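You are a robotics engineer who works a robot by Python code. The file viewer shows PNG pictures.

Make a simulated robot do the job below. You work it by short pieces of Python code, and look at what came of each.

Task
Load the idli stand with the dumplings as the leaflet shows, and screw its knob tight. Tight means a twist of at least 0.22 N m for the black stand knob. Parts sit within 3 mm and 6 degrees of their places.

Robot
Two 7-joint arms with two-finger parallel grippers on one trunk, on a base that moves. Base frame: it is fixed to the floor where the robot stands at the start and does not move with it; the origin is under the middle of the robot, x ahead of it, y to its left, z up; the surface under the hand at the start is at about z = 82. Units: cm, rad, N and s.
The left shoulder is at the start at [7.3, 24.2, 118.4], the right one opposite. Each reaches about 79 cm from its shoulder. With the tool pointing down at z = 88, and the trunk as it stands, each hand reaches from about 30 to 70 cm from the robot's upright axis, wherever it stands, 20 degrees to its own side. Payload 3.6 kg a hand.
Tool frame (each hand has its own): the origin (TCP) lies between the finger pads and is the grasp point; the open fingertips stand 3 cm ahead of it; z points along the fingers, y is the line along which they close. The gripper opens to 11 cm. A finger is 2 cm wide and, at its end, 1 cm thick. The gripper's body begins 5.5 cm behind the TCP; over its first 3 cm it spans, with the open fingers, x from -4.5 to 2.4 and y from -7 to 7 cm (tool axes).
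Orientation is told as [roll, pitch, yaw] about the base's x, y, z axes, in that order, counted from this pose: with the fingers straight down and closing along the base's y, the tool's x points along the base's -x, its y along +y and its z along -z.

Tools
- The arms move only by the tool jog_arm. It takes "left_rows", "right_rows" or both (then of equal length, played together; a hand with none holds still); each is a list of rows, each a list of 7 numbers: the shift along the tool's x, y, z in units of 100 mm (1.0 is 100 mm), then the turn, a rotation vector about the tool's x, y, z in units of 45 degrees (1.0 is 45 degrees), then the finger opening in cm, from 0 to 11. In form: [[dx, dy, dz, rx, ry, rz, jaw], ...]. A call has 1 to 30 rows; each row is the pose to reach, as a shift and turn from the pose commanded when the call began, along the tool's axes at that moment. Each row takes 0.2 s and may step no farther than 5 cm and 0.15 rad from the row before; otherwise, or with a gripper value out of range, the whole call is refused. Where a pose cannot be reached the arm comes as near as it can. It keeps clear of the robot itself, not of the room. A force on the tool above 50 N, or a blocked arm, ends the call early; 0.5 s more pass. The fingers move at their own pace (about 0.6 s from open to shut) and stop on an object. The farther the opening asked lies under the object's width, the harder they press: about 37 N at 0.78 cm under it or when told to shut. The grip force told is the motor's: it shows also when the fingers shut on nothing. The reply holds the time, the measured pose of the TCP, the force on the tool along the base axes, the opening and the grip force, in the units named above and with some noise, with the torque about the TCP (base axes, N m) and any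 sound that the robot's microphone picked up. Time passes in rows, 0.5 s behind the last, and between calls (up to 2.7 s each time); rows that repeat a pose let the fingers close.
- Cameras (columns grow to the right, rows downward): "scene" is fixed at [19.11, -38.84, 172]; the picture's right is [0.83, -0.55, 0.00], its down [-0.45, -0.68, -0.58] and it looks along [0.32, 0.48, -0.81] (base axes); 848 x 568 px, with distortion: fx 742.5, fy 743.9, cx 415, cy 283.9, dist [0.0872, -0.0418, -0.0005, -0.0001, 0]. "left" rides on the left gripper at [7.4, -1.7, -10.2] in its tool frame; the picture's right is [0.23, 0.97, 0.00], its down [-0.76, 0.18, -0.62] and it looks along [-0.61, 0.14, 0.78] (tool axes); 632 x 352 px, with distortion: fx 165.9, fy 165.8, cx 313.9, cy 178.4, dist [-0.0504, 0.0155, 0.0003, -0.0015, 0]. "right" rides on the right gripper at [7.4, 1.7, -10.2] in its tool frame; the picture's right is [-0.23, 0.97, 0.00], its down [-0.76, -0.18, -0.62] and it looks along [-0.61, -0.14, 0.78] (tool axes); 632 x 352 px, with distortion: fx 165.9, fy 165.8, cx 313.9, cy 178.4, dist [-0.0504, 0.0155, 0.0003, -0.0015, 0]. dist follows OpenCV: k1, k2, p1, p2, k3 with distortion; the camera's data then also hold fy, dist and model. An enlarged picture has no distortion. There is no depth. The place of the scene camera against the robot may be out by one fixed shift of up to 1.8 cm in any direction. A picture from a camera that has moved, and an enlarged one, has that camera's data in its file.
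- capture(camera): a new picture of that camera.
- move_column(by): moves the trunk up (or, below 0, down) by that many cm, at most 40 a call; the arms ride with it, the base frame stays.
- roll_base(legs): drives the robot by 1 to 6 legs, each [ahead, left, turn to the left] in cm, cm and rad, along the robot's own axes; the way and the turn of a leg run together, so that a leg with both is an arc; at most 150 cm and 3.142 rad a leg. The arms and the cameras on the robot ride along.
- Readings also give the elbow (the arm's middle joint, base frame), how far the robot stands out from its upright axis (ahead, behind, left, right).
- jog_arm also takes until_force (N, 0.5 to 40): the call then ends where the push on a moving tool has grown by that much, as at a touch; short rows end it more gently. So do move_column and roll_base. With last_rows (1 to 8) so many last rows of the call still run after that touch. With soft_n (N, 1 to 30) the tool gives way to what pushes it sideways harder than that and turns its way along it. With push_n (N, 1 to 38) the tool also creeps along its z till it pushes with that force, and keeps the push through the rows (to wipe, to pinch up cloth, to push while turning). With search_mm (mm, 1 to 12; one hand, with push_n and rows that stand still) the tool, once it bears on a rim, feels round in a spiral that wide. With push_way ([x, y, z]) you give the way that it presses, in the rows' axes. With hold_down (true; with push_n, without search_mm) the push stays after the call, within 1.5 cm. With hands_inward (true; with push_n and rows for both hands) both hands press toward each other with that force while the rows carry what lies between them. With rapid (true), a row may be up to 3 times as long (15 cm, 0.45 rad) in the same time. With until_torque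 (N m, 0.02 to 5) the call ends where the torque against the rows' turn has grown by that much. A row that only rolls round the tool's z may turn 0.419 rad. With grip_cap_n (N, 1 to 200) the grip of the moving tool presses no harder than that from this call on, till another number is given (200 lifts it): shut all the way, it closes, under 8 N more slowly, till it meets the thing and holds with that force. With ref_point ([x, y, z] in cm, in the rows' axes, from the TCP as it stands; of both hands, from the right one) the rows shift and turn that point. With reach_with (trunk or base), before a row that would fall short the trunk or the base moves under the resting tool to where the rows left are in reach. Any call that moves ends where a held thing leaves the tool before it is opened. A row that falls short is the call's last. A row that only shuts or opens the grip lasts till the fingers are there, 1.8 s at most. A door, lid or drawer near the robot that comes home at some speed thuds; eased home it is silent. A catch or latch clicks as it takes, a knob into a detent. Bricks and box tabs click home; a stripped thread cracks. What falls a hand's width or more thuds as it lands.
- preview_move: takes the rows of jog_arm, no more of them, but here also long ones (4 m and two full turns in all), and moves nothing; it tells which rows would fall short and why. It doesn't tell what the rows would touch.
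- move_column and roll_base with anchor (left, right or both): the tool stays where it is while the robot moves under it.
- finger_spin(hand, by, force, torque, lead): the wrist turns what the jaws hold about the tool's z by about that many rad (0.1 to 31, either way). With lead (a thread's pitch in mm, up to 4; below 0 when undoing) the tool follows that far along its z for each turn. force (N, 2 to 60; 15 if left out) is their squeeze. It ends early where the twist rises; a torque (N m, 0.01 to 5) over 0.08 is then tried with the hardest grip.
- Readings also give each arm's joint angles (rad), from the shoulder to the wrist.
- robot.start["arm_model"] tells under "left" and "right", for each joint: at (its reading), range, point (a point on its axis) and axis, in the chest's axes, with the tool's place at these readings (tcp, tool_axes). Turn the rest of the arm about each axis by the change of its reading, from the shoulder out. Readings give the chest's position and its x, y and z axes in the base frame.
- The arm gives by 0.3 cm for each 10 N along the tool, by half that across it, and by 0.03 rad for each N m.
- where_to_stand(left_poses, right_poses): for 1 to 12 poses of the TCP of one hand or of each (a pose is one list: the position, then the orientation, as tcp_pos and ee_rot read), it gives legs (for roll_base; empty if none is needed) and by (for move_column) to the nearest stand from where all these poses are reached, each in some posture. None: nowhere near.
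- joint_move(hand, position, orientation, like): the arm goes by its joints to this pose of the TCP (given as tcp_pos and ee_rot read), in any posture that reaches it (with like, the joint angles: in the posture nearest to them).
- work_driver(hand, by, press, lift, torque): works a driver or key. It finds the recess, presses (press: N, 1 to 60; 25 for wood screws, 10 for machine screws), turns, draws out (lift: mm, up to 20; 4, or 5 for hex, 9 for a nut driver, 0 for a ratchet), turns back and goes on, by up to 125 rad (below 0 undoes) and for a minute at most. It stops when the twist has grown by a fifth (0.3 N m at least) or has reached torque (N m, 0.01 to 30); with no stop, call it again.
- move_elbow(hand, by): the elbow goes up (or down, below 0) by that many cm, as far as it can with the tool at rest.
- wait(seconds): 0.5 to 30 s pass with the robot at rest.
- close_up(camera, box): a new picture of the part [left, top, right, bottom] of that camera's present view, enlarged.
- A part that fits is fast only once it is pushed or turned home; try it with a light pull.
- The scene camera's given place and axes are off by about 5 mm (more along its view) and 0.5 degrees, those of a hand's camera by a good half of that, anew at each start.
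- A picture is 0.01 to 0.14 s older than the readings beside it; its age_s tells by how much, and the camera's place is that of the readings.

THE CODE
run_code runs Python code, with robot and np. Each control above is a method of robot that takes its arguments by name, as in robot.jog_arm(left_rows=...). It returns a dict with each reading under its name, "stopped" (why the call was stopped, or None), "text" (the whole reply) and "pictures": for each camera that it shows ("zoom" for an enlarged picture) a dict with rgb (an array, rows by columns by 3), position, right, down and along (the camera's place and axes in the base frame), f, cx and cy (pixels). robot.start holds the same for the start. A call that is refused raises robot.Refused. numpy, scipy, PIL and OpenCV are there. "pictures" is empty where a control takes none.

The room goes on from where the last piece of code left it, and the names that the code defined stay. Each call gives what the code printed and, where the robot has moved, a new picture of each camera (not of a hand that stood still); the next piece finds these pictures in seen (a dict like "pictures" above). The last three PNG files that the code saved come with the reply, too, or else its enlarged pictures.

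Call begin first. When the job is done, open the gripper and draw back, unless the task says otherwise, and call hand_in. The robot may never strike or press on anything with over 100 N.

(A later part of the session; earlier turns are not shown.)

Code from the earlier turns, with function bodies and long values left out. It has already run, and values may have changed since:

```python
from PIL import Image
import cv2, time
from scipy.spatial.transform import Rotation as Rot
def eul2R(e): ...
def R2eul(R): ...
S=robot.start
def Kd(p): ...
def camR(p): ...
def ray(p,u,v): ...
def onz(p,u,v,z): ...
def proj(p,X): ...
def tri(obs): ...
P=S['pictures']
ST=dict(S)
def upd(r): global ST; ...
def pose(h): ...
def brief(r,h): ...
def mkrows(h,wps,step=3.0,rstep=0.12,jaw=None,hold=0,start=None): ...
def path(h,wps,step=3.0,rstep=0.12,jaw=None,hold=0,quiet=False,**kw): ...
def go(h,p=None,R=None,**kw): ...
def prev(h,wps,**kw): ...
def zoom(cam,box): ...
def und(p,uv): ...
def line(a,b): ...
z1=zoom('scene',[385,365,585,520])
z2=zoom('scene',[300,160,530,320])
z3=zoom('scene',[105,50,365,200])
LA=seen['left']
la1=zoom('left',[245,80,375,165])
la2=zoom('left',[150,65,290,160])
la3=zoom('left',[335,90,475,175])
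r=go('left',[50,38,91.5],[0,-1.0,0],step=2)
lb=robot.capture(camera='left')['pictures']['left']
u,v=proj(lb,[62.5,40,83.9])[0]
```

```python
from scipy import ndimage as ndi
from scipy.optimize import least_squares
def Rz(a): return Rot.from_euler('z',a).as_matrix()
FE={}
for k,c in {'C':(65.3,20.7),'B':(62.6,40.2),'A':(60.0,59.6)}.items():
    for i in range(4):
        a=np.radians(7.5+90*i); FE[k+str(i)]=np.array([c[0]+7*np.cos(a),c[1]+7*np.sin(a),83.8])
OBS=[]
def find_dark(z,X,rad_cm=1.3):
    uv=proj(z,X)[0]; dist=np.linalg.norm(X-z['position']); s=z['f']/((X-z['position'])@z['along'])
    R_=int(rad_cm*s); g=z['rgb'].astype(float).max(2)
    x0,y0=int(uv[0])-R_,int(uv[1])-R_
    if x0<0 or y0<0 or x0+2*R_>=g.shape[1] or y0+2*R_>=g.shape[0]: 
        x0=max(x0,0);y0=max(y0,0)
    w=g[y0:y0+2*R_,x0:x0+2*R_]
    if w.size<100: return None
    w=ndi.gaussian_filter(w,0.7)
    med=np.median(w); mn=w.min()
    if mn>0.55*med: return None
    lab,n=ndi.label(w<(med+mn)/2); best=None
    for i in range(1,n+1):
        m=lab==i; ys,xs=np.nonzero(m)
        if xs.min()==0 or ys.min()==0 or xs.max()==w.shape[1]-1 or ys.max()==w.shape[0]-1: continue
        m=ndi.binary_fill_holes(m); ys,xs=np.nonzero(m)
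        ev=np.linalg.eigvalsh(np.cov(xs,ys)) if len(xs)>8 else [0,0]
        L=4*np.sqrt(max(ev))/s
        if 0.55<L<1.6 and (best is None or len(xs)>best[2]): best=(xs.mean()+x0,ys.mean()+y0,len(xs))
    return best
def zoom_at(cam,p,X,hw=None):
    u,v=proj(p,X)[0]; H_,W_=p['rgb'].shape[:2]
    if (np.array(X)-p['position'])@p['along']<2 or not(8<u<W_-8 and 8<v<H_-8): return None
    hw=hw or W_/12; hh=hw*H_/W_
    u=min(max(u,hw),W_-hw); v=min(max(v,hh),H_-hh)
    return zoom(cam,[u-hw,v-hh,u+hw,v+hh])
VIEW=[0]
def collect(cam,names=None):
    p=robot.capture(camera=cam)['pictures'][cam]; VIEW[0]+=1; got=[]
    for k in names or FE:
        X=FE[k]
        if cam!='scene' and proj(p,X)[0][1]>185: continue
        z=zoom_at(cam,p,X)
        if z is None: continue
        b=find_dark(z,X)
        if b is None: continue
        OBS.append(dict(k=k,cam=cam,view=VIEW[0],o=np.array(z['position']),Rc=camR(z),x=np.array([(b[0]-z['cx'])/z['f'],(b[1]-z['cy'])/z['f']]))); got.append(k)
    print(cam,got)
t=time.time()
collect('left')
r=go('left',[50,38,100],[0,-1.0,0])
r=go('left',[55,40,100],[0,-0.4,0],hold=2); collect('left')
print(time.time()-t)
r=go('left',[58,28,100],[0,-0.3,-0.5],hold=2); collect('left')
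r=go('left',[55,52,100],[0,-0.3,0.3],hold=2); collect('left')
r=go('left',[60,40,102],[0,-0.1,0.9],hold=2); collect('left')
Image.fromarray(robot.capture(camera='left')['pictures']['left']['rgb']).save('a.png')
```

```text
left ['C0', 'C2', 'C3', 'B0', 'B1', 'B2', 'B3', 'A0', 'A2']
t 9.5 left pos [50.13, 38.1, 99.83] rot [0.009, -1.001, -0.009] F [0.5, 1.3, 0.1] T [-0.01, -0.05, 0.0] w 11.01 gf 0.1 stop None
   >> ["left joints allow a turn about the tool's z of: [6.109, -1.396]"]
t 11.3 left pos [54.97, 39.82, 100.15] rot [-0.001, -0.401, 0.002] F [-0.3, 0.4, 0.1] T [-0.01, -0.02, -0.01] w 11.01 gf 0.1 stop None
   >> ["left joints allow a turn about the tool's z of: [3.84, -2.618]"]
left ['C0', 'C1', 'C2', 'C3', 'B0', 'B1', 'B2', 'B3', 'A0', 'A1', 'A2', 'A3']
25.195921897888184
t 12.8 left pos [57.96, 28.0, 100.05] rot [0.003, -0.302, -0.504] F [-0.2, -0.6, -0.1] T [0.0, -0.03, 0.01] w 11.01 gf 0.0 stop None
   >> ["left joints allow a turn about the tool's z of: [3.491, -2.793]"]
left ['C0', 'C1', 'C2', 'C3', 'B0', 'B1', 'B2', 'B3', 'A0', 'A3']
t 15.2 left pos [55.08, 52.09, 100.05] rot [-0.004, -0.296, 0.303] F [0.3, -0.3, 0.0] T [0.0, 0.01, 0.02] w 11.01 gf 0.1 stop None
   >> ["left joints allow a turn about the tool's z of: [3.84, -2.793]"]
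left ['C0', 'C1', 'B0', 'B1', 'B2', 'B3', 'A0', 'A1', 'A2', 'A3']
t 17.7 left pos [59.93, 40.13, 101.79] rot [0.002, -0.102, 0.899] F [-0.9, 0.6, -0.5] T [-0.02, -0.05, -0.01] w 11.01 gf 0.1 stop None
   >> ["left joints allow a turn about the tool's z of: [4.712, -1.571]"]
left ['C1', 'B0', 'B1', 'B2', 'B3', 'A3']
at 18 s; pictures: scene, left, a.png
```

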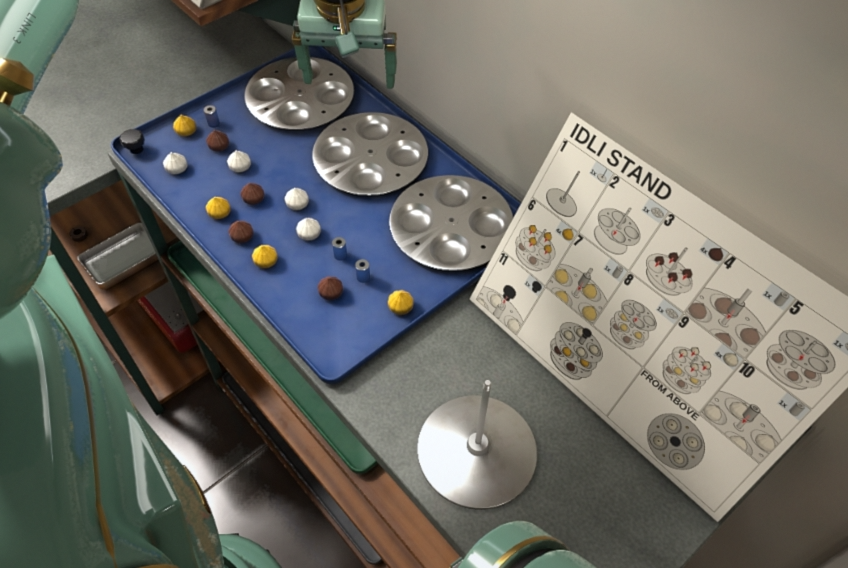

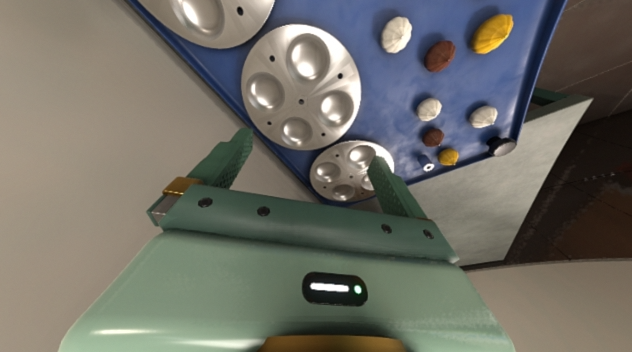

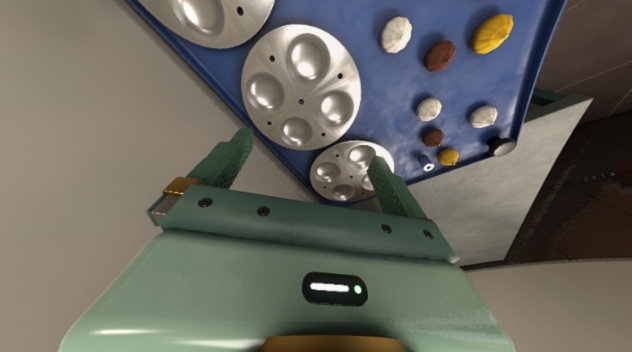

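```python
collect('scene')
CAL={c:np.zeros(6) for c in ['left','right','scene']}
def corr(cam,o,Rc,c=None):
    c=CAL[cam] if c is None else c
    return o+Rc@c[:3], Rc@Rot.from_rotvec(c[3:]).as_matrix()
def BA(cams=('left','scene'),verbose=True):
    names=sorted({o['k'] for o in OBS if o['cam'] in cams}); obs=[o for o in OBS if o['cam'] in cams]
    views=sorted({o['view'] for o in obs if o['cam']!='scene'})
    nc=len(cams)
    def unpack(x):
        return {c:x[6*i:6*i+6] for i,c in enumerate(cams)},{k:x[6*nc+3*i:6*nc+3*i+3] for i,k in enumerate(names)},{v:x[6*nc+3*len(names)+6*i:6*nc+3*len(names)+6*i+6] for i,v in enumerate(views)}
    def res(x):
        C,F,V=unpack(x); out=[]
        for o in obs:
            oo,Rc=corr(o['cam'],o['o'],o['Rc'],C[o['cam']]+(V[o['view']] if o['cam']!='scene' else 0))
            q=Rc.T@(F[o['k']]-oo); out+=list((q[:2]/q[2]-o['x'])/(0.0003 if o['cam']=='scene' else 0.001))
        for c in cams:
            out+=list(C[c][:3]/(1.2 if c=='scene' else 0.3))+list(C[c][3:]/(0.009 if c=='scene' else 0.005))
        for v in views: out+=list(V[v][:3]/0.03)+list(V[v][3:]/0.001)
        return np.array(out)
    x0=np.concatenate([CAL[c] for c in cams]+[FE[k] for k in names]+[np.zeros(6) for v in views])
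    s=least_squares(res,x0,loss='soft_l1',f_scale=1.5)
    C,F,V=unpack(s.x); rr=res(s.x)[:2*len(obs)].reshape(-1,2)
    sd=np.sqrt(np.diag(np.linalg.pinv(s.jac.T@s.jac)))
    for i,c in enumerate(cams): CAL[c]=C[c].copy(); print(c,C[c][:3],np.degrees(C[c][3:]),'sd',sd[6*i:6*i+3],np.degrees(sd[6*i+3:6*i+6]))
    print('rms',np.sqrt((rr**2).mean()),'outl',[(o['k'],o['view'],r_.round(1)) for o,r_ in zip(obs,rr) if np.abs(r_).max()>3])
    for k in names: FE[k]=F[k].copy()
    if verbose:
        for k in names: print(k,FE[k])
        for v in views: print(v,V[v][:3],V[v][3:])
BA()
```

```text
scene ['C0', 'C1', 'C2', 'C3', 'B0', 'B1', 'B2', 'B3', 'A0', 'A1', 'A2', 'A3']
left [ 0.     0.048 -0.019] [ 0.128 -0.044  0.095] sd [0.053 0.093 0.062] [0.114 0.099 0.091]
scene [-0.806  0.007  2.065] [-0.041  0.186  0.515] sd [0.367 0.345 0.455] [0.178 0.181 0.137]
rms 0.38977578094723125 outl []
A0 [67.058 60.376 83.618]
A1 [59.271 66.331 83.696]
A2 [53.26  58.623 83.719]
A3 [61.017 52.627 83.654]
B0 [69.455 40.981 83.655]
B1 [61.718 47.022 83.648]
B2 [55.682 39.286 83.679]
B3 [63.418 33.254 83.68 ]
C0 [71.858 21.596 83.676]
C1 [64.106 27.65  83.69 ]
C2 [58.069 19.939 83.753]
C3 [65.827 13.884 83.705]
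1 [-0.005  0.04  -0.024] [-0.001  0.     0.001]
2 [ 0.005 -0.005  0.097] [ 0.    -0.    -0.001]
3 [-0.002 -0.024 -0.008] [ 0.001 -0.     0.   ]
4 [0.017 0.015 0.021] [-0.001  0.001 -0.   ]
5 [-0.015 -0.018 -0.042] [ 0.001 -0.001 -0.   ]
at 18 s; pictures: 108_zoom.png, 109_zoom.png, 110_zoom.png
```

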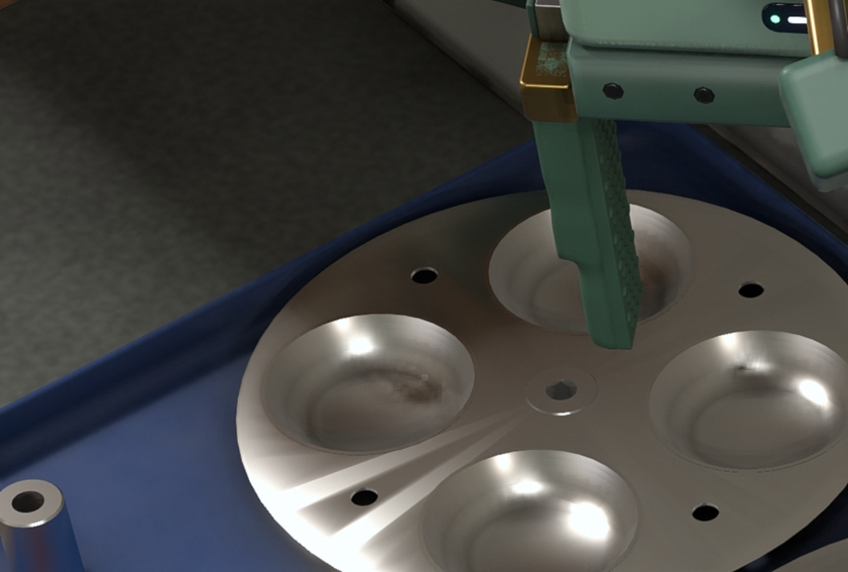

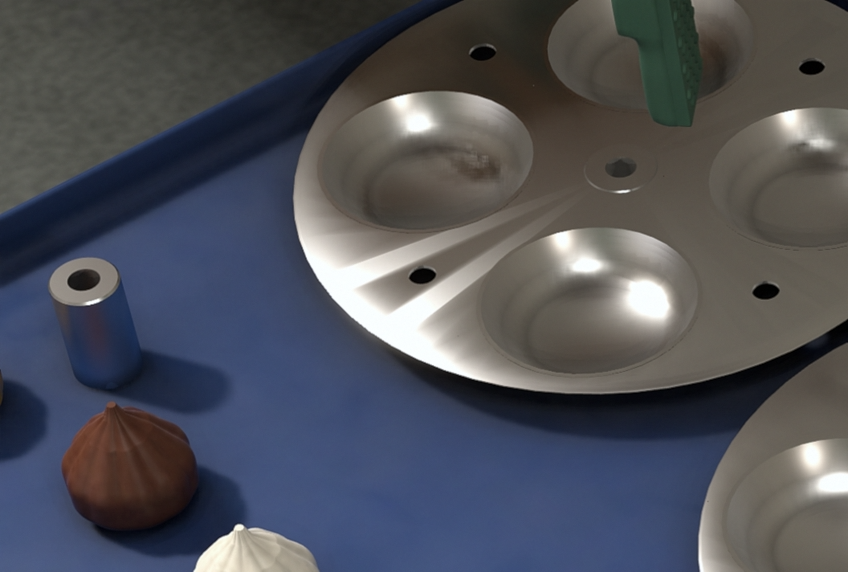

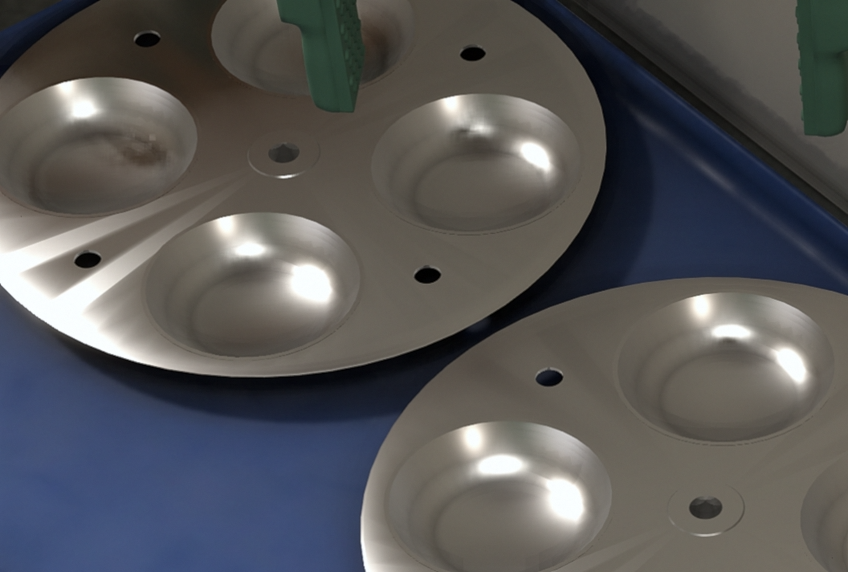

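```python
def cp(p,cam):
    o,Rc=corr(cam,np.array(p['position'],float),camR(p))
    q=dict(p); q['position']=o; q['right'],q['down'],q['along']=Rc[:,0],Rc[:,1],Rc[:,2]; return q
def cap(cam): return cp(robot.capture(camera=cam)['pictures'][cam],cam)
def zat(cam,X,rad,p=None):
    p=p or cap(cam); X=np.array(X,float)
    pts=proj(p,[X+rad*np.array(d_) for d_ in [(1,0,0),(-1,0,0),(0,1,0),(0,-1,0),(.7,.7,0),(-.7,.7,0),(.7,-.7,0),(-.7,-.7,0)]])
    H_,W_=p['rgb'].shape[:2]
    lo=pts.min(0);hi=pts.max(0);c=(lo+hi)/2;hw=max((hi-lo)[0]/2,(hi-lo)[1]/2*W_/H_,W_/12);hw=min(hw,W_/2);hh=hw*H_/W_
    u=min(max(c[0],hw),W_-hw);v=min(max(c[1],hh),H_-hh)
    return cp(zoom(cam,[u-hw,v-hh,u+hw,v+hh]),cam)
def ortho(p,c,z,half,n=800,grid=1.0):
    # picture: up = +x, left = +y
    g=(np.arange(n)-(n-1)/2)*2*half/n
    X=np.stack([c[0]-g[:,None]+0*g[None,:],c[1]-g[None,:]+0*g[:,None],np.full((n,n),float(z))],-1).reshape(-1,3)
    if 'dist' in p: uv=proj(p,X)
    else:
        q=(X-p['position'])@camR(p); uv=q[:,:2]/q[:,2:]*p['f']+[p['cx'],p['cy']]
    uv=uv.reshape(n,n,2).astype(np.float32)
    im=cv2.remap(p['rgb'],uv[...,0],uv[...,1],cv2.INTER_CUBIC)
    return np.ascontiguousarray(im)
def ocirc(im,c,half,cc,r_,col=(255,0,0)):
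    n=im.shape[0];s=n/(2*half)
    cv2.circle(im,(int(16*((n-1)/2-(cc[1]-c[1])*s)),int(16*((n-1)/2-(cc[0]-c[0])*s))),int(16*r_*s),col,1,cv2.LINE_AA,4)
def save(im,n): Image.fromarray(im).save(n)
PC={k:np.mean([FE[k+str(i)] for i in range(4)],0) for k in 'ABC'}
PY={k:np.mean([(np.arctan2(*(FE[k+str(i)]-PC[k])[1::-1])-i*np.pi/2+np.pi)%(2*np.pi)-np.pi for i in range(4)]) for k in 'ABC'}
print(PC,{k:np.degrees(v) for k,v in PY.items()})
zb=zat('left',PC['B'],10.5); zs_=zat('scene',PC['B'],10.5)
ims=[]
for p in (zb,zs_):
    im=ortho(p,PC['B'],83.72,10,n=900)
    ocirc(im,PC['B'],10,PC['B'],9.5)
    for i in range(2):
        a=PY['B']+np.pi/4+i*np.pi/2; ocirc(im,PC['B'],10,PC['B'][:2]+5.7*np.array([np.cos(a),np.sin(a)]),3.1)
    ims.append(im)
save(np.hstack(ims),'a.png')
```

```text
{'A': array([60.151, 59.489, 83.672]), 'B': array([62.568, 40.136, 83.666]), 'C': array([64.965, 20.767, 83.706])} {'A': np.float64(7.25232023080262), 'B': np.float64(7.0262996756655784), 'C': np.float64(6.989984673102598)}
at 18 s; pictures: a.png
```

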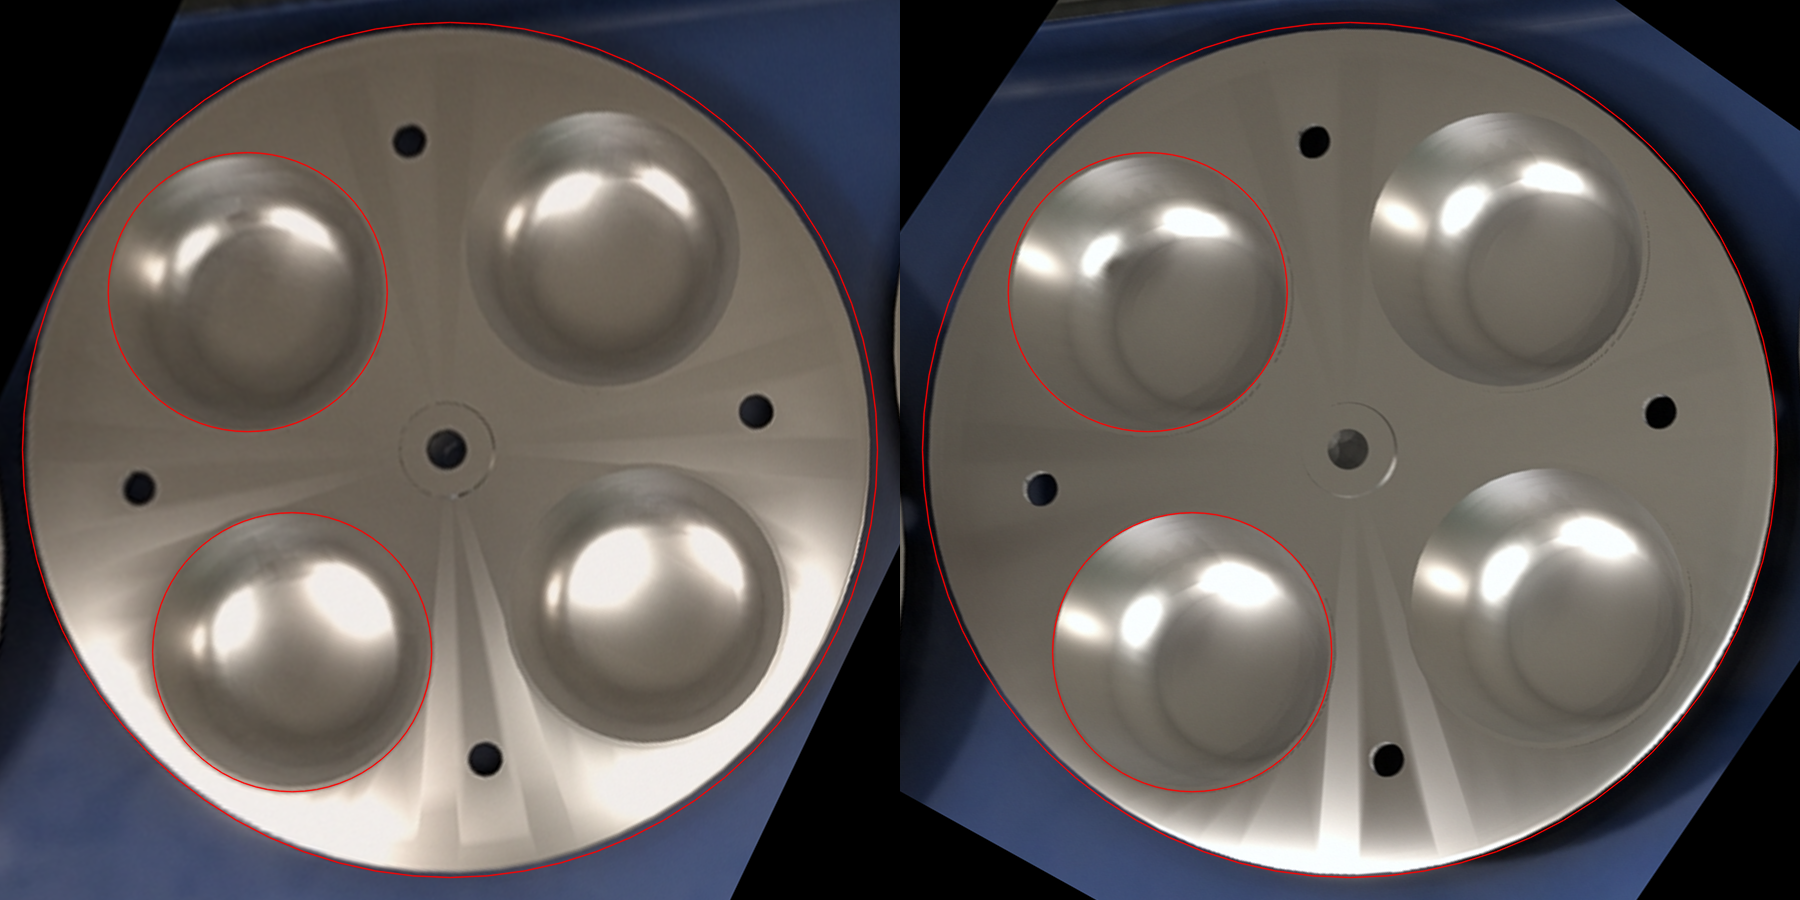

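```python
r=go('left',[50,40,108],[0,0,0.12],hold=2)
LT=cap('left')
LZ=[cp(zoom('left',b),'left') for b in ([130,30,340,147],[290,30,500,147])]
SZ=[cp(zoom('scene',b),'scene') for b in ([105,85,285,205],[190,160,370,280],[280,220,460,340])]
im=ortho(LT,[50,38],83.7,36,n=1080)
save(im,'a.png'); save(np.vstack([z['rgb'] for z in LZ]),'b.png')
```

```text
t 19.7 left pos [49.93, 39.78, 108.0] rot [-0.001, 0.002, 0.119] F [-0.2, 0.5, 0.5] T [0.01, 0.01, -0.02] w 11.01 gf 0.0 stop None
   >> ["left joints allow a turn about the tool's z of: [4.189, -2.443]"]
at 20 s; pictures: scene, left, a.png, b.png
```

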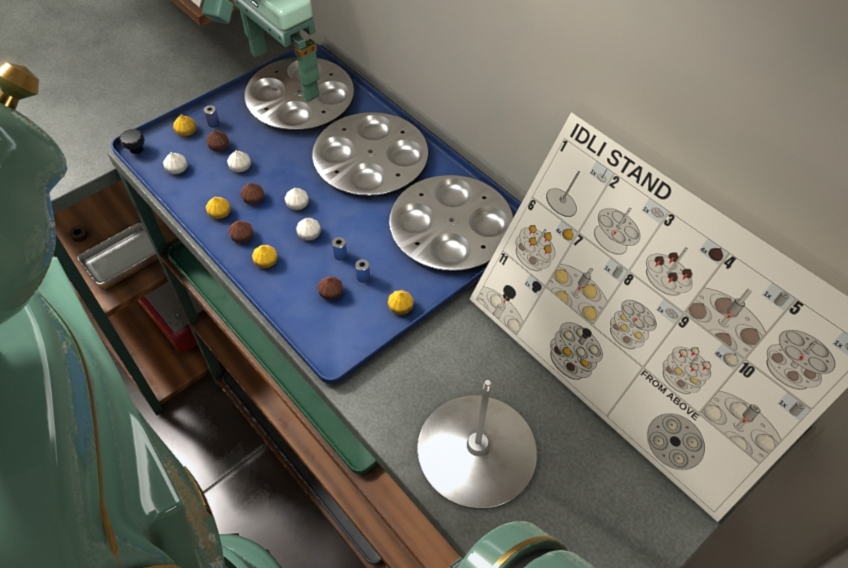

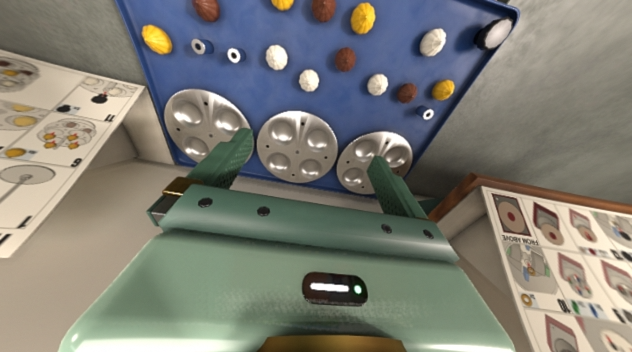

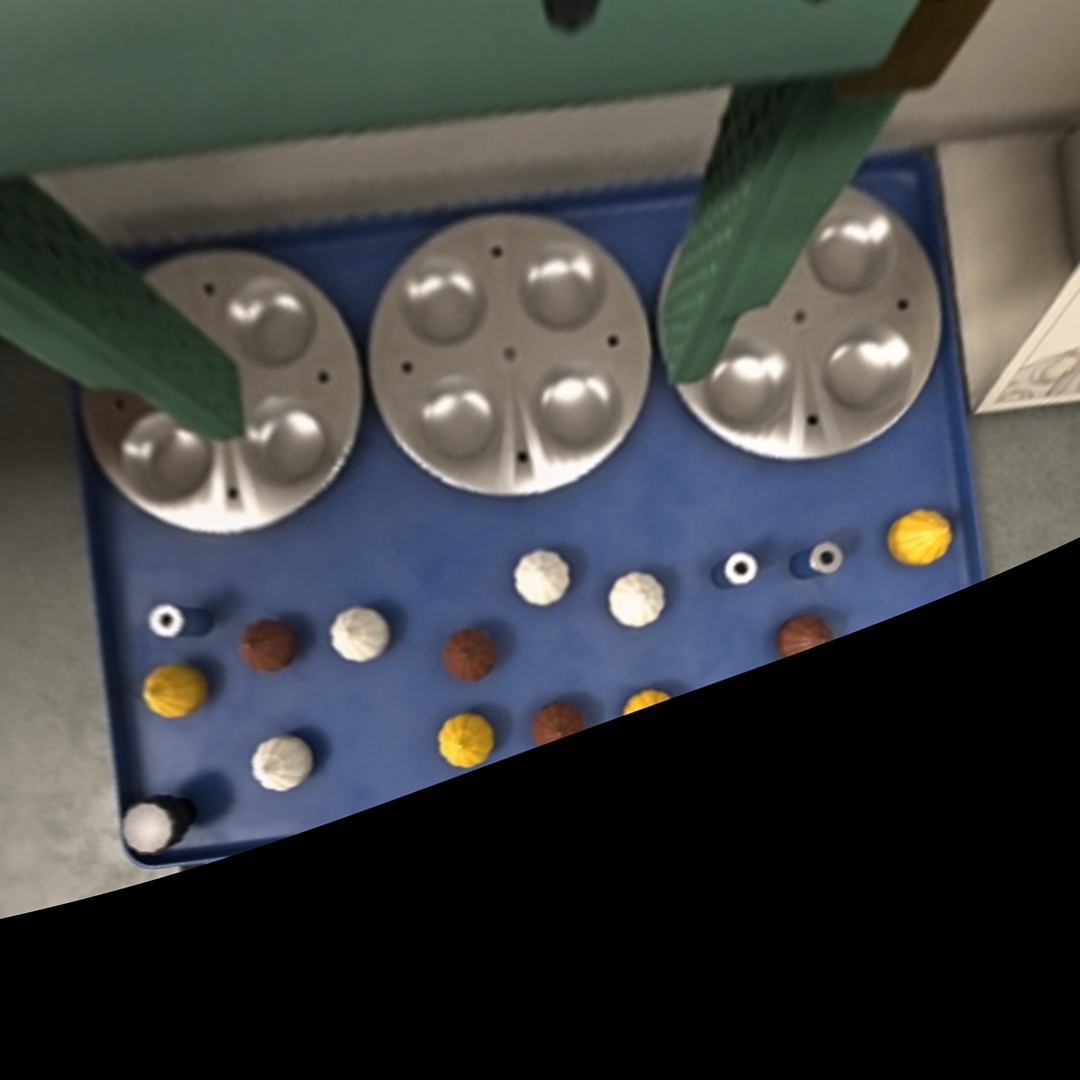

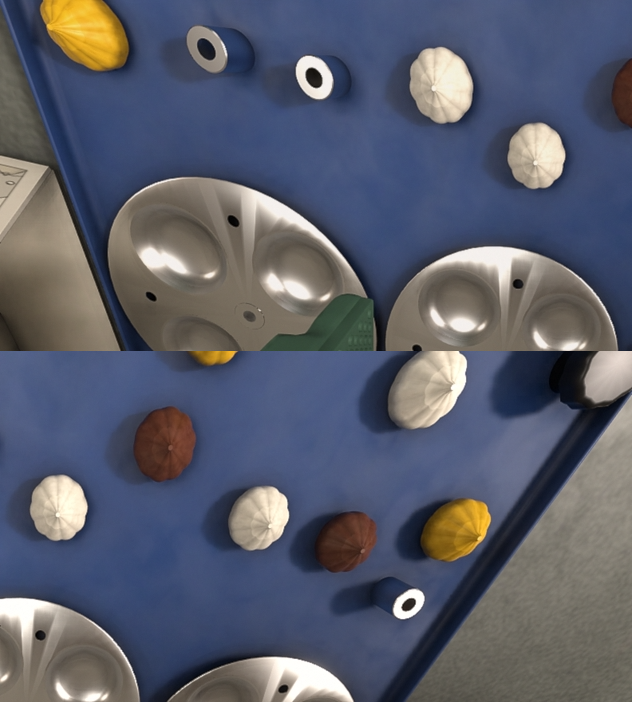

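```python
def o2w(u,v,c=(50,38),half=36,n=1080): return np.array([c[0]-(v-(n-1)/2)*2*half/n,c[1]-(u-(n-1)/2)*2*half/n])
SCC=cap('scene')
DU={}
for k,uv in dict(Y1=(400,302),Y2=(264,256),Y3=(218,208),Y4=(184,125),B1=(331,288),B2=(241,231),B3=(252,193),B4=(218,140),W1=(308,229),W2=(297,199),W3=(238,161),W4=(175,163)).items():
    DU[k]=onz(SCC,*uv,83.9)
def seg(im,c):
    f=im.astype(float); R_,G,B=f[...,0],f[...,1],f[...,2]
    if c=='Y': return (R_>1.6*B+10)&(G>1.3*B)
    if c=='B': return (R_>1.12*B)&(R_>1.2*G)
    if c=='W': return (R_>0.9*B)&(G>70)
def cen(z,X,c):
    m=ndi.binary_fill_holes(ndi.binary_opening(seg(z['rgb'],c),iterations=1)); lab,n=ndi.label(m)
    u,v=proj(z,X)[0]; i=lab[int(v),int(u)]
    if i==0: return None
    ys,xs=np.nonzero(lab==i)
    # centroid weighted by solid angle
    x=(xs-z['cx'])/z['f'];y=(ys-z['cy'])/z['f'];w=(1+x*x+y*y)**-1.5
    d_=np.stack([x,y,np.ones_like(x)],1);d_/=np.linalg.norm(d_,axis=1)[:,None];m_=(d_*w[:,None]).sum(0)
    om=w.sum()/z['f']**2
    return m_[0]/m_[2]*z['f']+z['cx'],m_[1]/m_[2]*z['f']+z['cy'],np.sqrt(om/np.pi)*np.linalg.norm(X-z['position'])
r=go('left',[41,40,106],[0,0,0.12],hold=2)
LT=cap('left')
for k,X in DU.items():
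    a=zat('left',X,3,LT); b=zat('scene',X,3,SCC)
    ca,cb=cen(a,X,k[0]),cen(b,X,k[0])
    if ca and cb:
        Y,e=tri([(a,*ca[:2]),(b,*cb[:2])]); print(k,X,Y,e,round(ca[2],2),round(cb[2],2),onz(a,*ca[:2],83.9),onz(b,*cb[:2],83.9))
    else: print(k,X,ca,cb)
save(LT['rgb'],'a.png')
```

```text
t 21.1 left pos [41.3, 40.24, 105.85] rot [0.0, -0.004, 0.12] F [-0.6, -0.2, -0.3] T [0.02, -0.03, -0.03] w 11.01 gf 0.0 stop None
   >> ["left joints allow a turn about the tool's z of: [4.363, -2.443]"]
Y1 [50.107 12.475 83.9  ] [50.219 12.678 83.351] [0.11, 0.11] 1.73 1.73 [49.831 13.121 83.9  ] [50.138 12.395 83.9  ]
Y2 [38.125 30.478 83.9  ] [38.17  30.689 83.451] [0.11, 0.11] 1.76 1.73 [38.005 30.801 83.9  ] [38.185 30.338 83.9  ]
Y3 [36.646 42.689 83.9  ] [36.623 43.063 83.513] [0.11, 0.11] 1.75 1.71 [36.485 43.018 83.9  ] [36.656 42.688 83.9  ]
Y4 [40.005 62.459 83.9  ] [39.846 62.201 83.932] [0.12, 0.12] 1.72 1.71 [39.729 62.245 83.9  ] [39.976 62.219 83.9  ]
B1 [43.313 20.012 83.9  ] [43.258 20.433 83.414] [0.15, 0.15] 1.72 1.66 [42.973 20.712 83.9  ] [43.275 20.134 83.9  ]
B2 [37.487 36.624 83.9  ] [37.409 36.875 83.536] [0.12, 0.12] 1.74 1.68 [37.253 36.901 83.9  ] [37.455 36.557 83.9  ]
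B3 [42.351 42.574 83.9  ] [42.348 42.843 83.457] [0.12, 0.12] 1.72 1.68 [42.113 42.773 83.9  ] [42.356 42.456 83.9  ]
B4 [43.117 56.14  83.9  ] [42.909 56.323 83.547] [0.14, 0.14] 1.72 1.69 [42.675 56.106 83.9  ] [42.955 55.973 83.9  ]
W1 [45.969 31.354 83.9  ] [46.035 31.692 83.382] [0.13, 0.13] 1.78 1.71 [45.714 31.79  83.9  ] [46.008 31.319 83.9  ]
W2 [47.535 37.575 83.9  ] [47.523 38.039 83.351] [0.13, 0.13] 1.78 1.72 [47.158 38.023 83.9  ] [47.484 37.616 83.9  ]
W3 [43.668 50.017 83.9  ] [43.693 50.222 83.477] [0.14, 0.14] 1.76 1.71 [43.423 50.045 83.9  ] [43.722 49.835 83.9  ]
W4 [35.165 55.155 83.9  ] [35.054 55.17  83.847] [0.1, 0.1] 1.75 1.7 [34.958 55.179 83.9  ] [35.137 55.069 83.9  ]
at 21 s; pictures: scene, left, a.png
```

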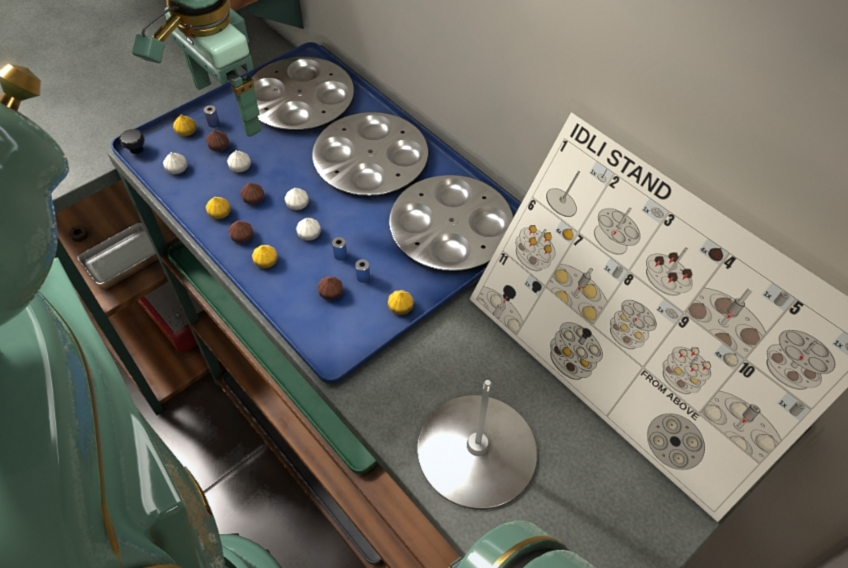

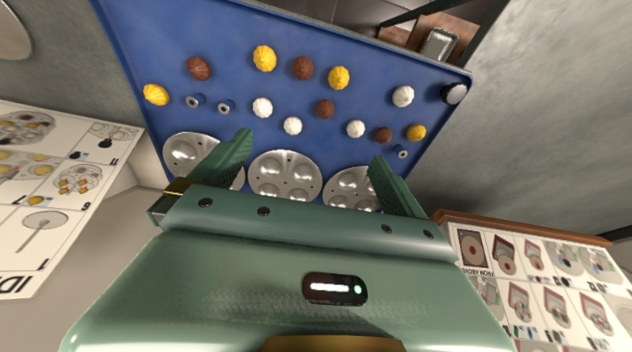

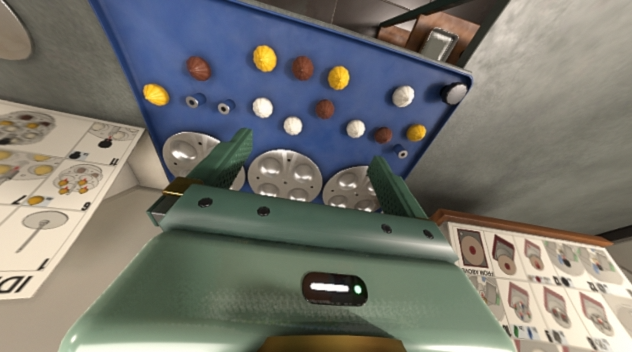

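```python
def touch(h,dvec,f=2.0,step=0.15,**kw):
    p,R=pose(h); return go(h,p+np.array(dvec,float),None,step=step,until_force=f,**kw)
r=go('left',[50.5,47,89],[0,0,0.12],jaw=0,hold=2)
r=go('left',[50.5,47,86.2],None,step=1)
r=touch('left',[0,0,-1.5],f=2,step=0.08)
r=upd(robot.wait(seconds=0.5)); brief(r,'left')
r=go('left',[50.5,47,89],None)
a=PY['B']+np.pi
q=PC['B']+3.5*np.array([np.cos(a),np.sin(a),0])
r=go('left',[q[0],q[1],89],None,hold=1)
r=go('left',[q[0],q[1],87.5],None,step=1)
r=touch('left',[0,0,-1.5],f=2,step=0.08)
r=upd(robot.wait(seconds=0.5)); brief(r,'left')
r=go('left',[q[0],q[1],90],None)
```

```text
t 23.1 left pos [50.25, 46.92, 89.17] rot [0.002, 0.004, 0.119] F [0.3, -0.8, -0.2] T [0.02, 0.04, -0.02] w 0.02 gf 25.5 stop None
   >> ["left joints allow a turn about the tool's z of: [3.665, -2.793]"]
t 24.2 left pos [50.43, 46.89, 86.34] rot [0.002, 0.004, 0.119] F [-0.9, 0.1, 0.1] T [0.02, -0.02, 0.0] w 0.02 gf 25.5 stop None
   >> ["left joints allow a turn about the tool's z of: [3.491, -2.793]"]
t 27.1 left pos [50.26, 46.94, 85.41] rot [0.002, 0.004, 0.121] F [-1.6, 0.1, 1.2] T [0.0, 0.02, 0.02] w 0.02 gf 25.4 stop stopped in row 12 (left hand): the force on the tool changed by as much as was asked; the commanded pose now lies on the row's line, as far along as the tool got
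   >> ["left joints allow a turn about the tool's z of: [3.491, -2.793]", "stopped in row 12 (left hand): the force on the tool changed by as much as was asked; the commanded pose now lies on the row's line, as far along as the tool got"]
t 27.6 left pos [50.26, 46.94, 85.41] rot [0.002, 0.004, 0.121] F [-0.8, -0.3, 1.5] T [0.01, 0.03, 0.01] w 0.02 gf 25.4 stop None
t 28.5 left pos [50.75, 46.86, 88.73] rot [0.002, 0.004, 0.121] F [0.1, 0.2, 0.4] T [0.03, 0.01, -0.04] w 0.02 gf 25.2 stop None
   >> ["left joints allow a turn about the tool's z of: [3.665, -2.793]"]
t 29.8 left pos [58.63, 39.92, 89.29] rot [0.002, 0.005, 0.121] F [-1.1, 0.2, 0.4] T [-0.05, -0.02, -0.02] w 0.02 gf 25.7 stop None
   >> ['left hand out of reach, approached as far as the arm can: row 4 (row 4: joint 1, 2 at its end (1 is at the shoulder); short by 0.4 cm and 0.0 rad)', "left joints allow a turn about the tool's z of: [3.491, -2.443]"]
t 30.2 left pos [58.58, 40.02, 89.2] rot [0.002, 0.004, 0.121] F [-0.6, 0.3, -1.0] T [0.01, 0.03, -0.01] w 0.02 gf 25.2 stop None
   >> ['left hand out of reach, approached as far as the arm can: row 1 (row 1: joint 1, 2 at its end (1 is at the shoulder); short by 0.9 cm and 0.0 rad)', "left joints allow a turn about the tool's z of: [3.491, -2.443]"]
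t 32.9 left pos [58.23, 40.1, 88.61] rot [0.003, -0.008, 0.12] F [0.5, 0.4, -0.4] T [0.01, 0.0, -0.01] w 0.02 gf 25.4 stop None
   >> ['left hand out of reach, approached as far as the arm can: row 11 (row 11: joint 1, 2 at its end (1 is at the shoulder); short by 0.4 cm and 0.0 rad)', "left joints allow a turn about the tool's z of: [3.491, -2.443]"]
t 33.4 left pos [58.24, 40.09, 88.62] rot [0.001, -0.008, 0.122] F [-0.2, -0.3, 0.0] T [-0.01, -0.02, -0.02] w 0.02 gf 25.4 stop None
t 34.0 left pos [59.29, 39.72, 89.99] rot [0.001, -0.008, 0.122] F [0.7, -0.6, -0.2] T [0.02, 0.02, -0.01] w 0.02 gf 25.5 stop None
   >> ["left joints allow a turn about the tool's z of: [3.491, -2.443]"]
at 34 s; pictures: scene, left
```

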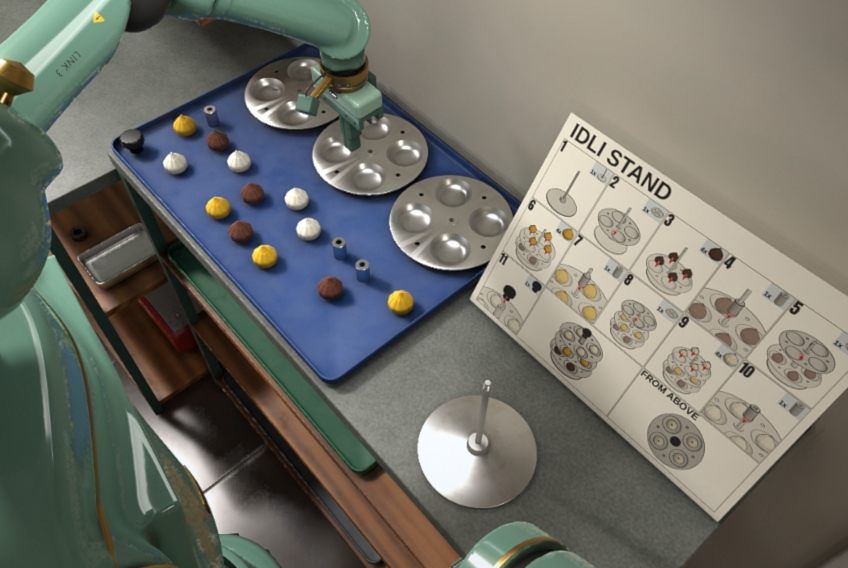

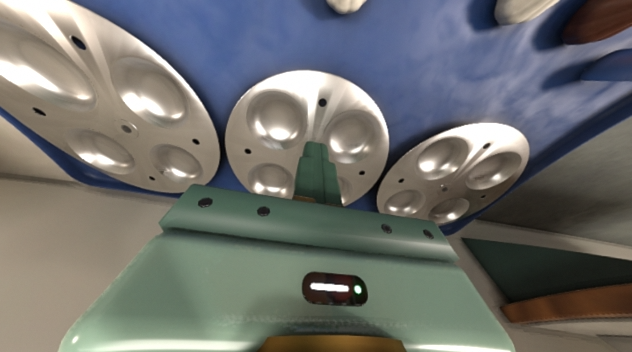

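```python
AM=S['arm_model']
print(AM['left'])
def FKc(h,q):
    m=AM[h]; R=np.eye(3); t=np.zeros(3); pts=[]
    for i in range(7):
        pts.append(R@np.array(m['point'][i])+t)
        a=np.array(m['axis'][i]); a=a/np.linalg.norm(a); p=np.array(m['point'][i])
        Ri=Rot.from_rotvec(a*(q[i]-m['at'][i])).as_matrix()
        t=R@(p-Ri@p)+t; R=R@Ri
    return R@np.array(m['tcp'])+t,R@np.array(m['tool_axes']).T,np.array(pts)
def chest(): return np.array(ST['chest position']),np.array(ST['chest axes']).T
def FK(h,q,ch=None):
    c,Rc=ch or chest(); p,R,pts=FKc(h,q); return Rc@p+c,Rc@R,pts@Rc.T+c
p,R,pts=FK('left',ST['left_joint angles']); print(p,R2eul(R),pose('left')[0],ST['left_ee_rot']); print(pts)
print(ST['left_joint angles'],ST['chest position'],ST['chest axes'],ST['robot x, y, heading'])
def IK(h,p,R,q0,ch=None,wq=0.02):
    rg=np.array(AM[h]['range']); q0=np.clip(q0,rg[:,0]+1e-3,rg[:,1]-1e-3)
    def f(q):
        a,b,_=FK(h,q,ch); return np.r_[a-p,20*Rot.from_matrix(b.T@R).as_rotvec(),wq*(q-q0),0.5*np.maximum(0,0.35-(q-rg[:,0])),0.5*np.maximum(0,0.35-(rg[:,1]-q))]
    s=least_squares(f,q0,bounds=(rg[:,0],rg[:,1]),xtol=1e-5,ftol=1e-6); return s.x,np.linalg.norm(f(s.x)[:6]),np.min(np.minimum(s.x-rg[:,0],rg[:,1]-s.x))
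def pinchR(th,psi,ydown=True):
    z=np.array([np.cos(th)*np.cos(psi),np.cos(th)*np.sin(psi),-np.sin(th)])
    up=np.array([np.sin(th)*np.cos(psi),np.sin(th)*np.sin(psi),np.cos(th)])
    y=-up if ydown else up
    return np.array([np.cross(y,z),y,z]).T
r=go('left',[52,38,102],None)
for yd in (True,False):
    print(R2eul(pinchR(0.5,0.12,yd)))
    prev('left',[([50,36,102],pinchR(0.5,0.12,yd)),([52,38,88],None)])
```

```text
{'at': [0.47717, 2.0567, -0.09774, 2.28778, 2.62881, -1.7579, 1.12556], 'range': [[-1.15192, 2.96706], [-0.40143, 2.56563], [-2.56563, 2.56563], [0.03491, 2.51327], [-2.86234, 2.86234], [-2.86234, 2.86234], [-3.00197, 3.00197]], 'point': [[1.94, 17.35, 0.02], [1.94, 24.15, 0.02], [-0.07, 32.43, 3.91], [-2.06, 51.87, 14.08], [6.95, 48.86, 15.85], [23.35, 38.16, 16.14], [24.17, 38.16, 10.7]], 'axis': [[0.0, -1.0, -0.0002], [0.8881, -0.0001, 0.4597], [0.2147, -0.8842, -0.4149], [0.3179, 0.4649, -0.8263], [-0.8372, 0.5467, -0.0145], [-0.8477, -0.3732, 0.3771], [-0.1498, -0.0008, 0.9887]], 'slides': [False, False, False, False, False, False, False], 'tcp': [26.19, 38.17, -2.65], 'tool_axes': [[-0.9887, 0.0001, -0.1498], [0.0, 1.0, 0.0008], [0.1498, 0.0008, -0.9887]]}
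[59.039 39.542 90.058] [ 0.002 -0.008  0.123] [59.29 39.72 89.99] [0.001, -0.008, 0.122]
[[  7.053  17.23  119.053]
 [  7.052  24.03  119.055]
 [ 14.641  29.156 121.018]
 [ 33.738  39.887 123.355]
 [ 42.682  41.114 119.909]
 [ 58.906  39.485 109.061]
 [ 58.945  39.498 103.56 ]]
[-1.175, 2.562, 0.527, 1.037, 2.634, -1.145, 0.538] [5.13, -0.12, 119.31] [[0.9898, 0.0, -0.1425], [0.0, 1.0, 0.0], [0.1425, 0.0, 0.9898]] [-0.28, 0.15, 0.004]
t 35.5 left pos [51.72, 37.95, 102.31] rot [0.003, -0.012, 0.123] F [0.1, 0.8, -0.1] T [0.0, 0.0, -0.02] w 0.02 gf 25.0 stop None
   >> ["left joints allow a turn about the tool's z of: [4.189, -2.269]"]
[-1.071  0.     1.691]
every row is in reach
[ 1.071  0.    -1.451]
every row is in reach
at 35 s; pictures: scene, left
```

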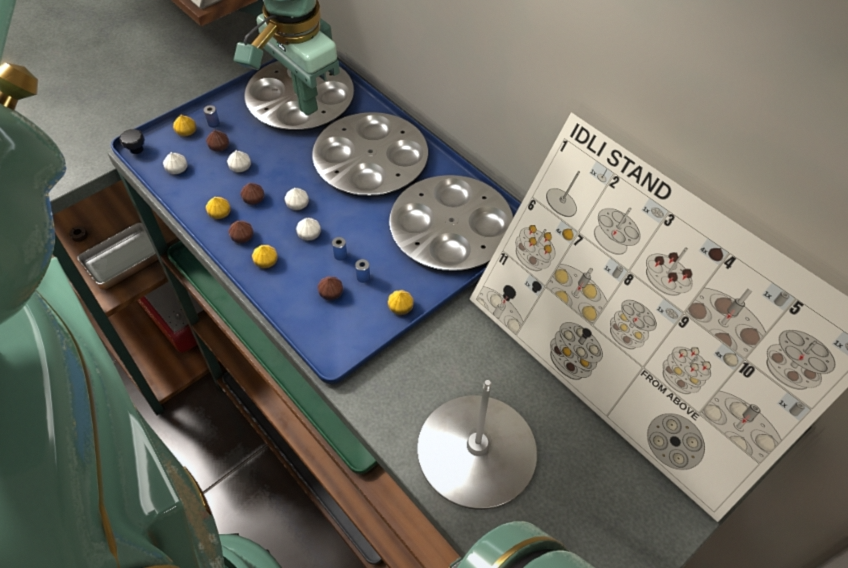

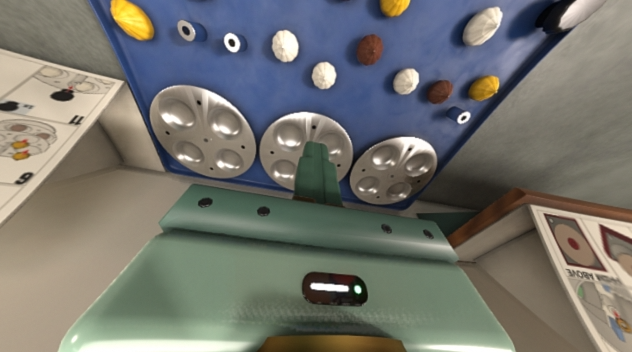

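```python
r=go('left',[50,30,104],pinchR(0.5,0.3,False),jaw=3.0,hold=2)
print(r['left_joint angles'],r['left_elbow'])
def planeview(p,O,e1,e2,lim1,lim2,s=50,grid=True):
    a=np.arange(lim1[0],lim1[1],1/s); b=np.arange(lim2[1],lim2[0],-1/s)
    X=O+a[None,:,None]*e1+b[:,None,None]*e2
    q=(X-p['position'])@camR(p); uv=(q[...,:2]/q[...,2:]*p['f']+[p['cx'],p['cy']]).astype(np.float32)
    im=np.ascontiguousarray(cv2.remap(p['rgb'],uv[...,0],uv[...,1],cv2.INTER_CUBIC))
    if grid:
        ov=im.copy()
        for i in range(int(np.ceil(lim1[0])),int(lim1[1])+1):
            x=int(round((i-lim1[0])*s)); cv2.line(ov,(x,0),(x,im.shape[0]),(255,255,0),1); cv2.putText(im,str(i),(x+2,14),0,0.45,(255,0,0),1); cv2.putText(ov,str(i),(x+2,14),0,0.45,(255,0,0),1)
        for i in range(int(np.ceil(lim2[0])),int(lim2[1])+1):
            y=int(round((lim2[1]-i)*s)); cv2.line(ov,(0,y),(im.shape[1],y),(255,255,0),1); cv2.putText(im,str(i),(2,y-2),0,0.45,(255,0,0),1); cv2.putText(ov,str(i),(2,y-2),0,0.45,(255,0,0),1)
        im=cv2.addWeighted(im,0.75,ov,0.25,0)
    return im
p,R=pose('left')
z=zat('scene',p-6*R[:,2],14)
save(planeview(z,p-1*R[:,0],R[:,2],R[:,1],(-20,5),(-9,9),s=50),'a.png')
save(z['rgb'],'b.png')
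```

```text
t 38.9 left pos [50.21, 30.07, 103.8] rot [1.067, -0.001, -1.267] F [-0.4, 0.8, -0.3] T [0.02, -0.04, -0.02] w 3.0 gf 0.0 stop None
   >> ["left joints allow a turn about the tool's z of: [4.189, -2.094]"]
[-0.74, 2.318, 0.506, 2.382, 0.857, -1.553, 1.084] [25.89, 46.13, 131.0]
at 39 s; pictures: scene, left, a.png, b.png
```

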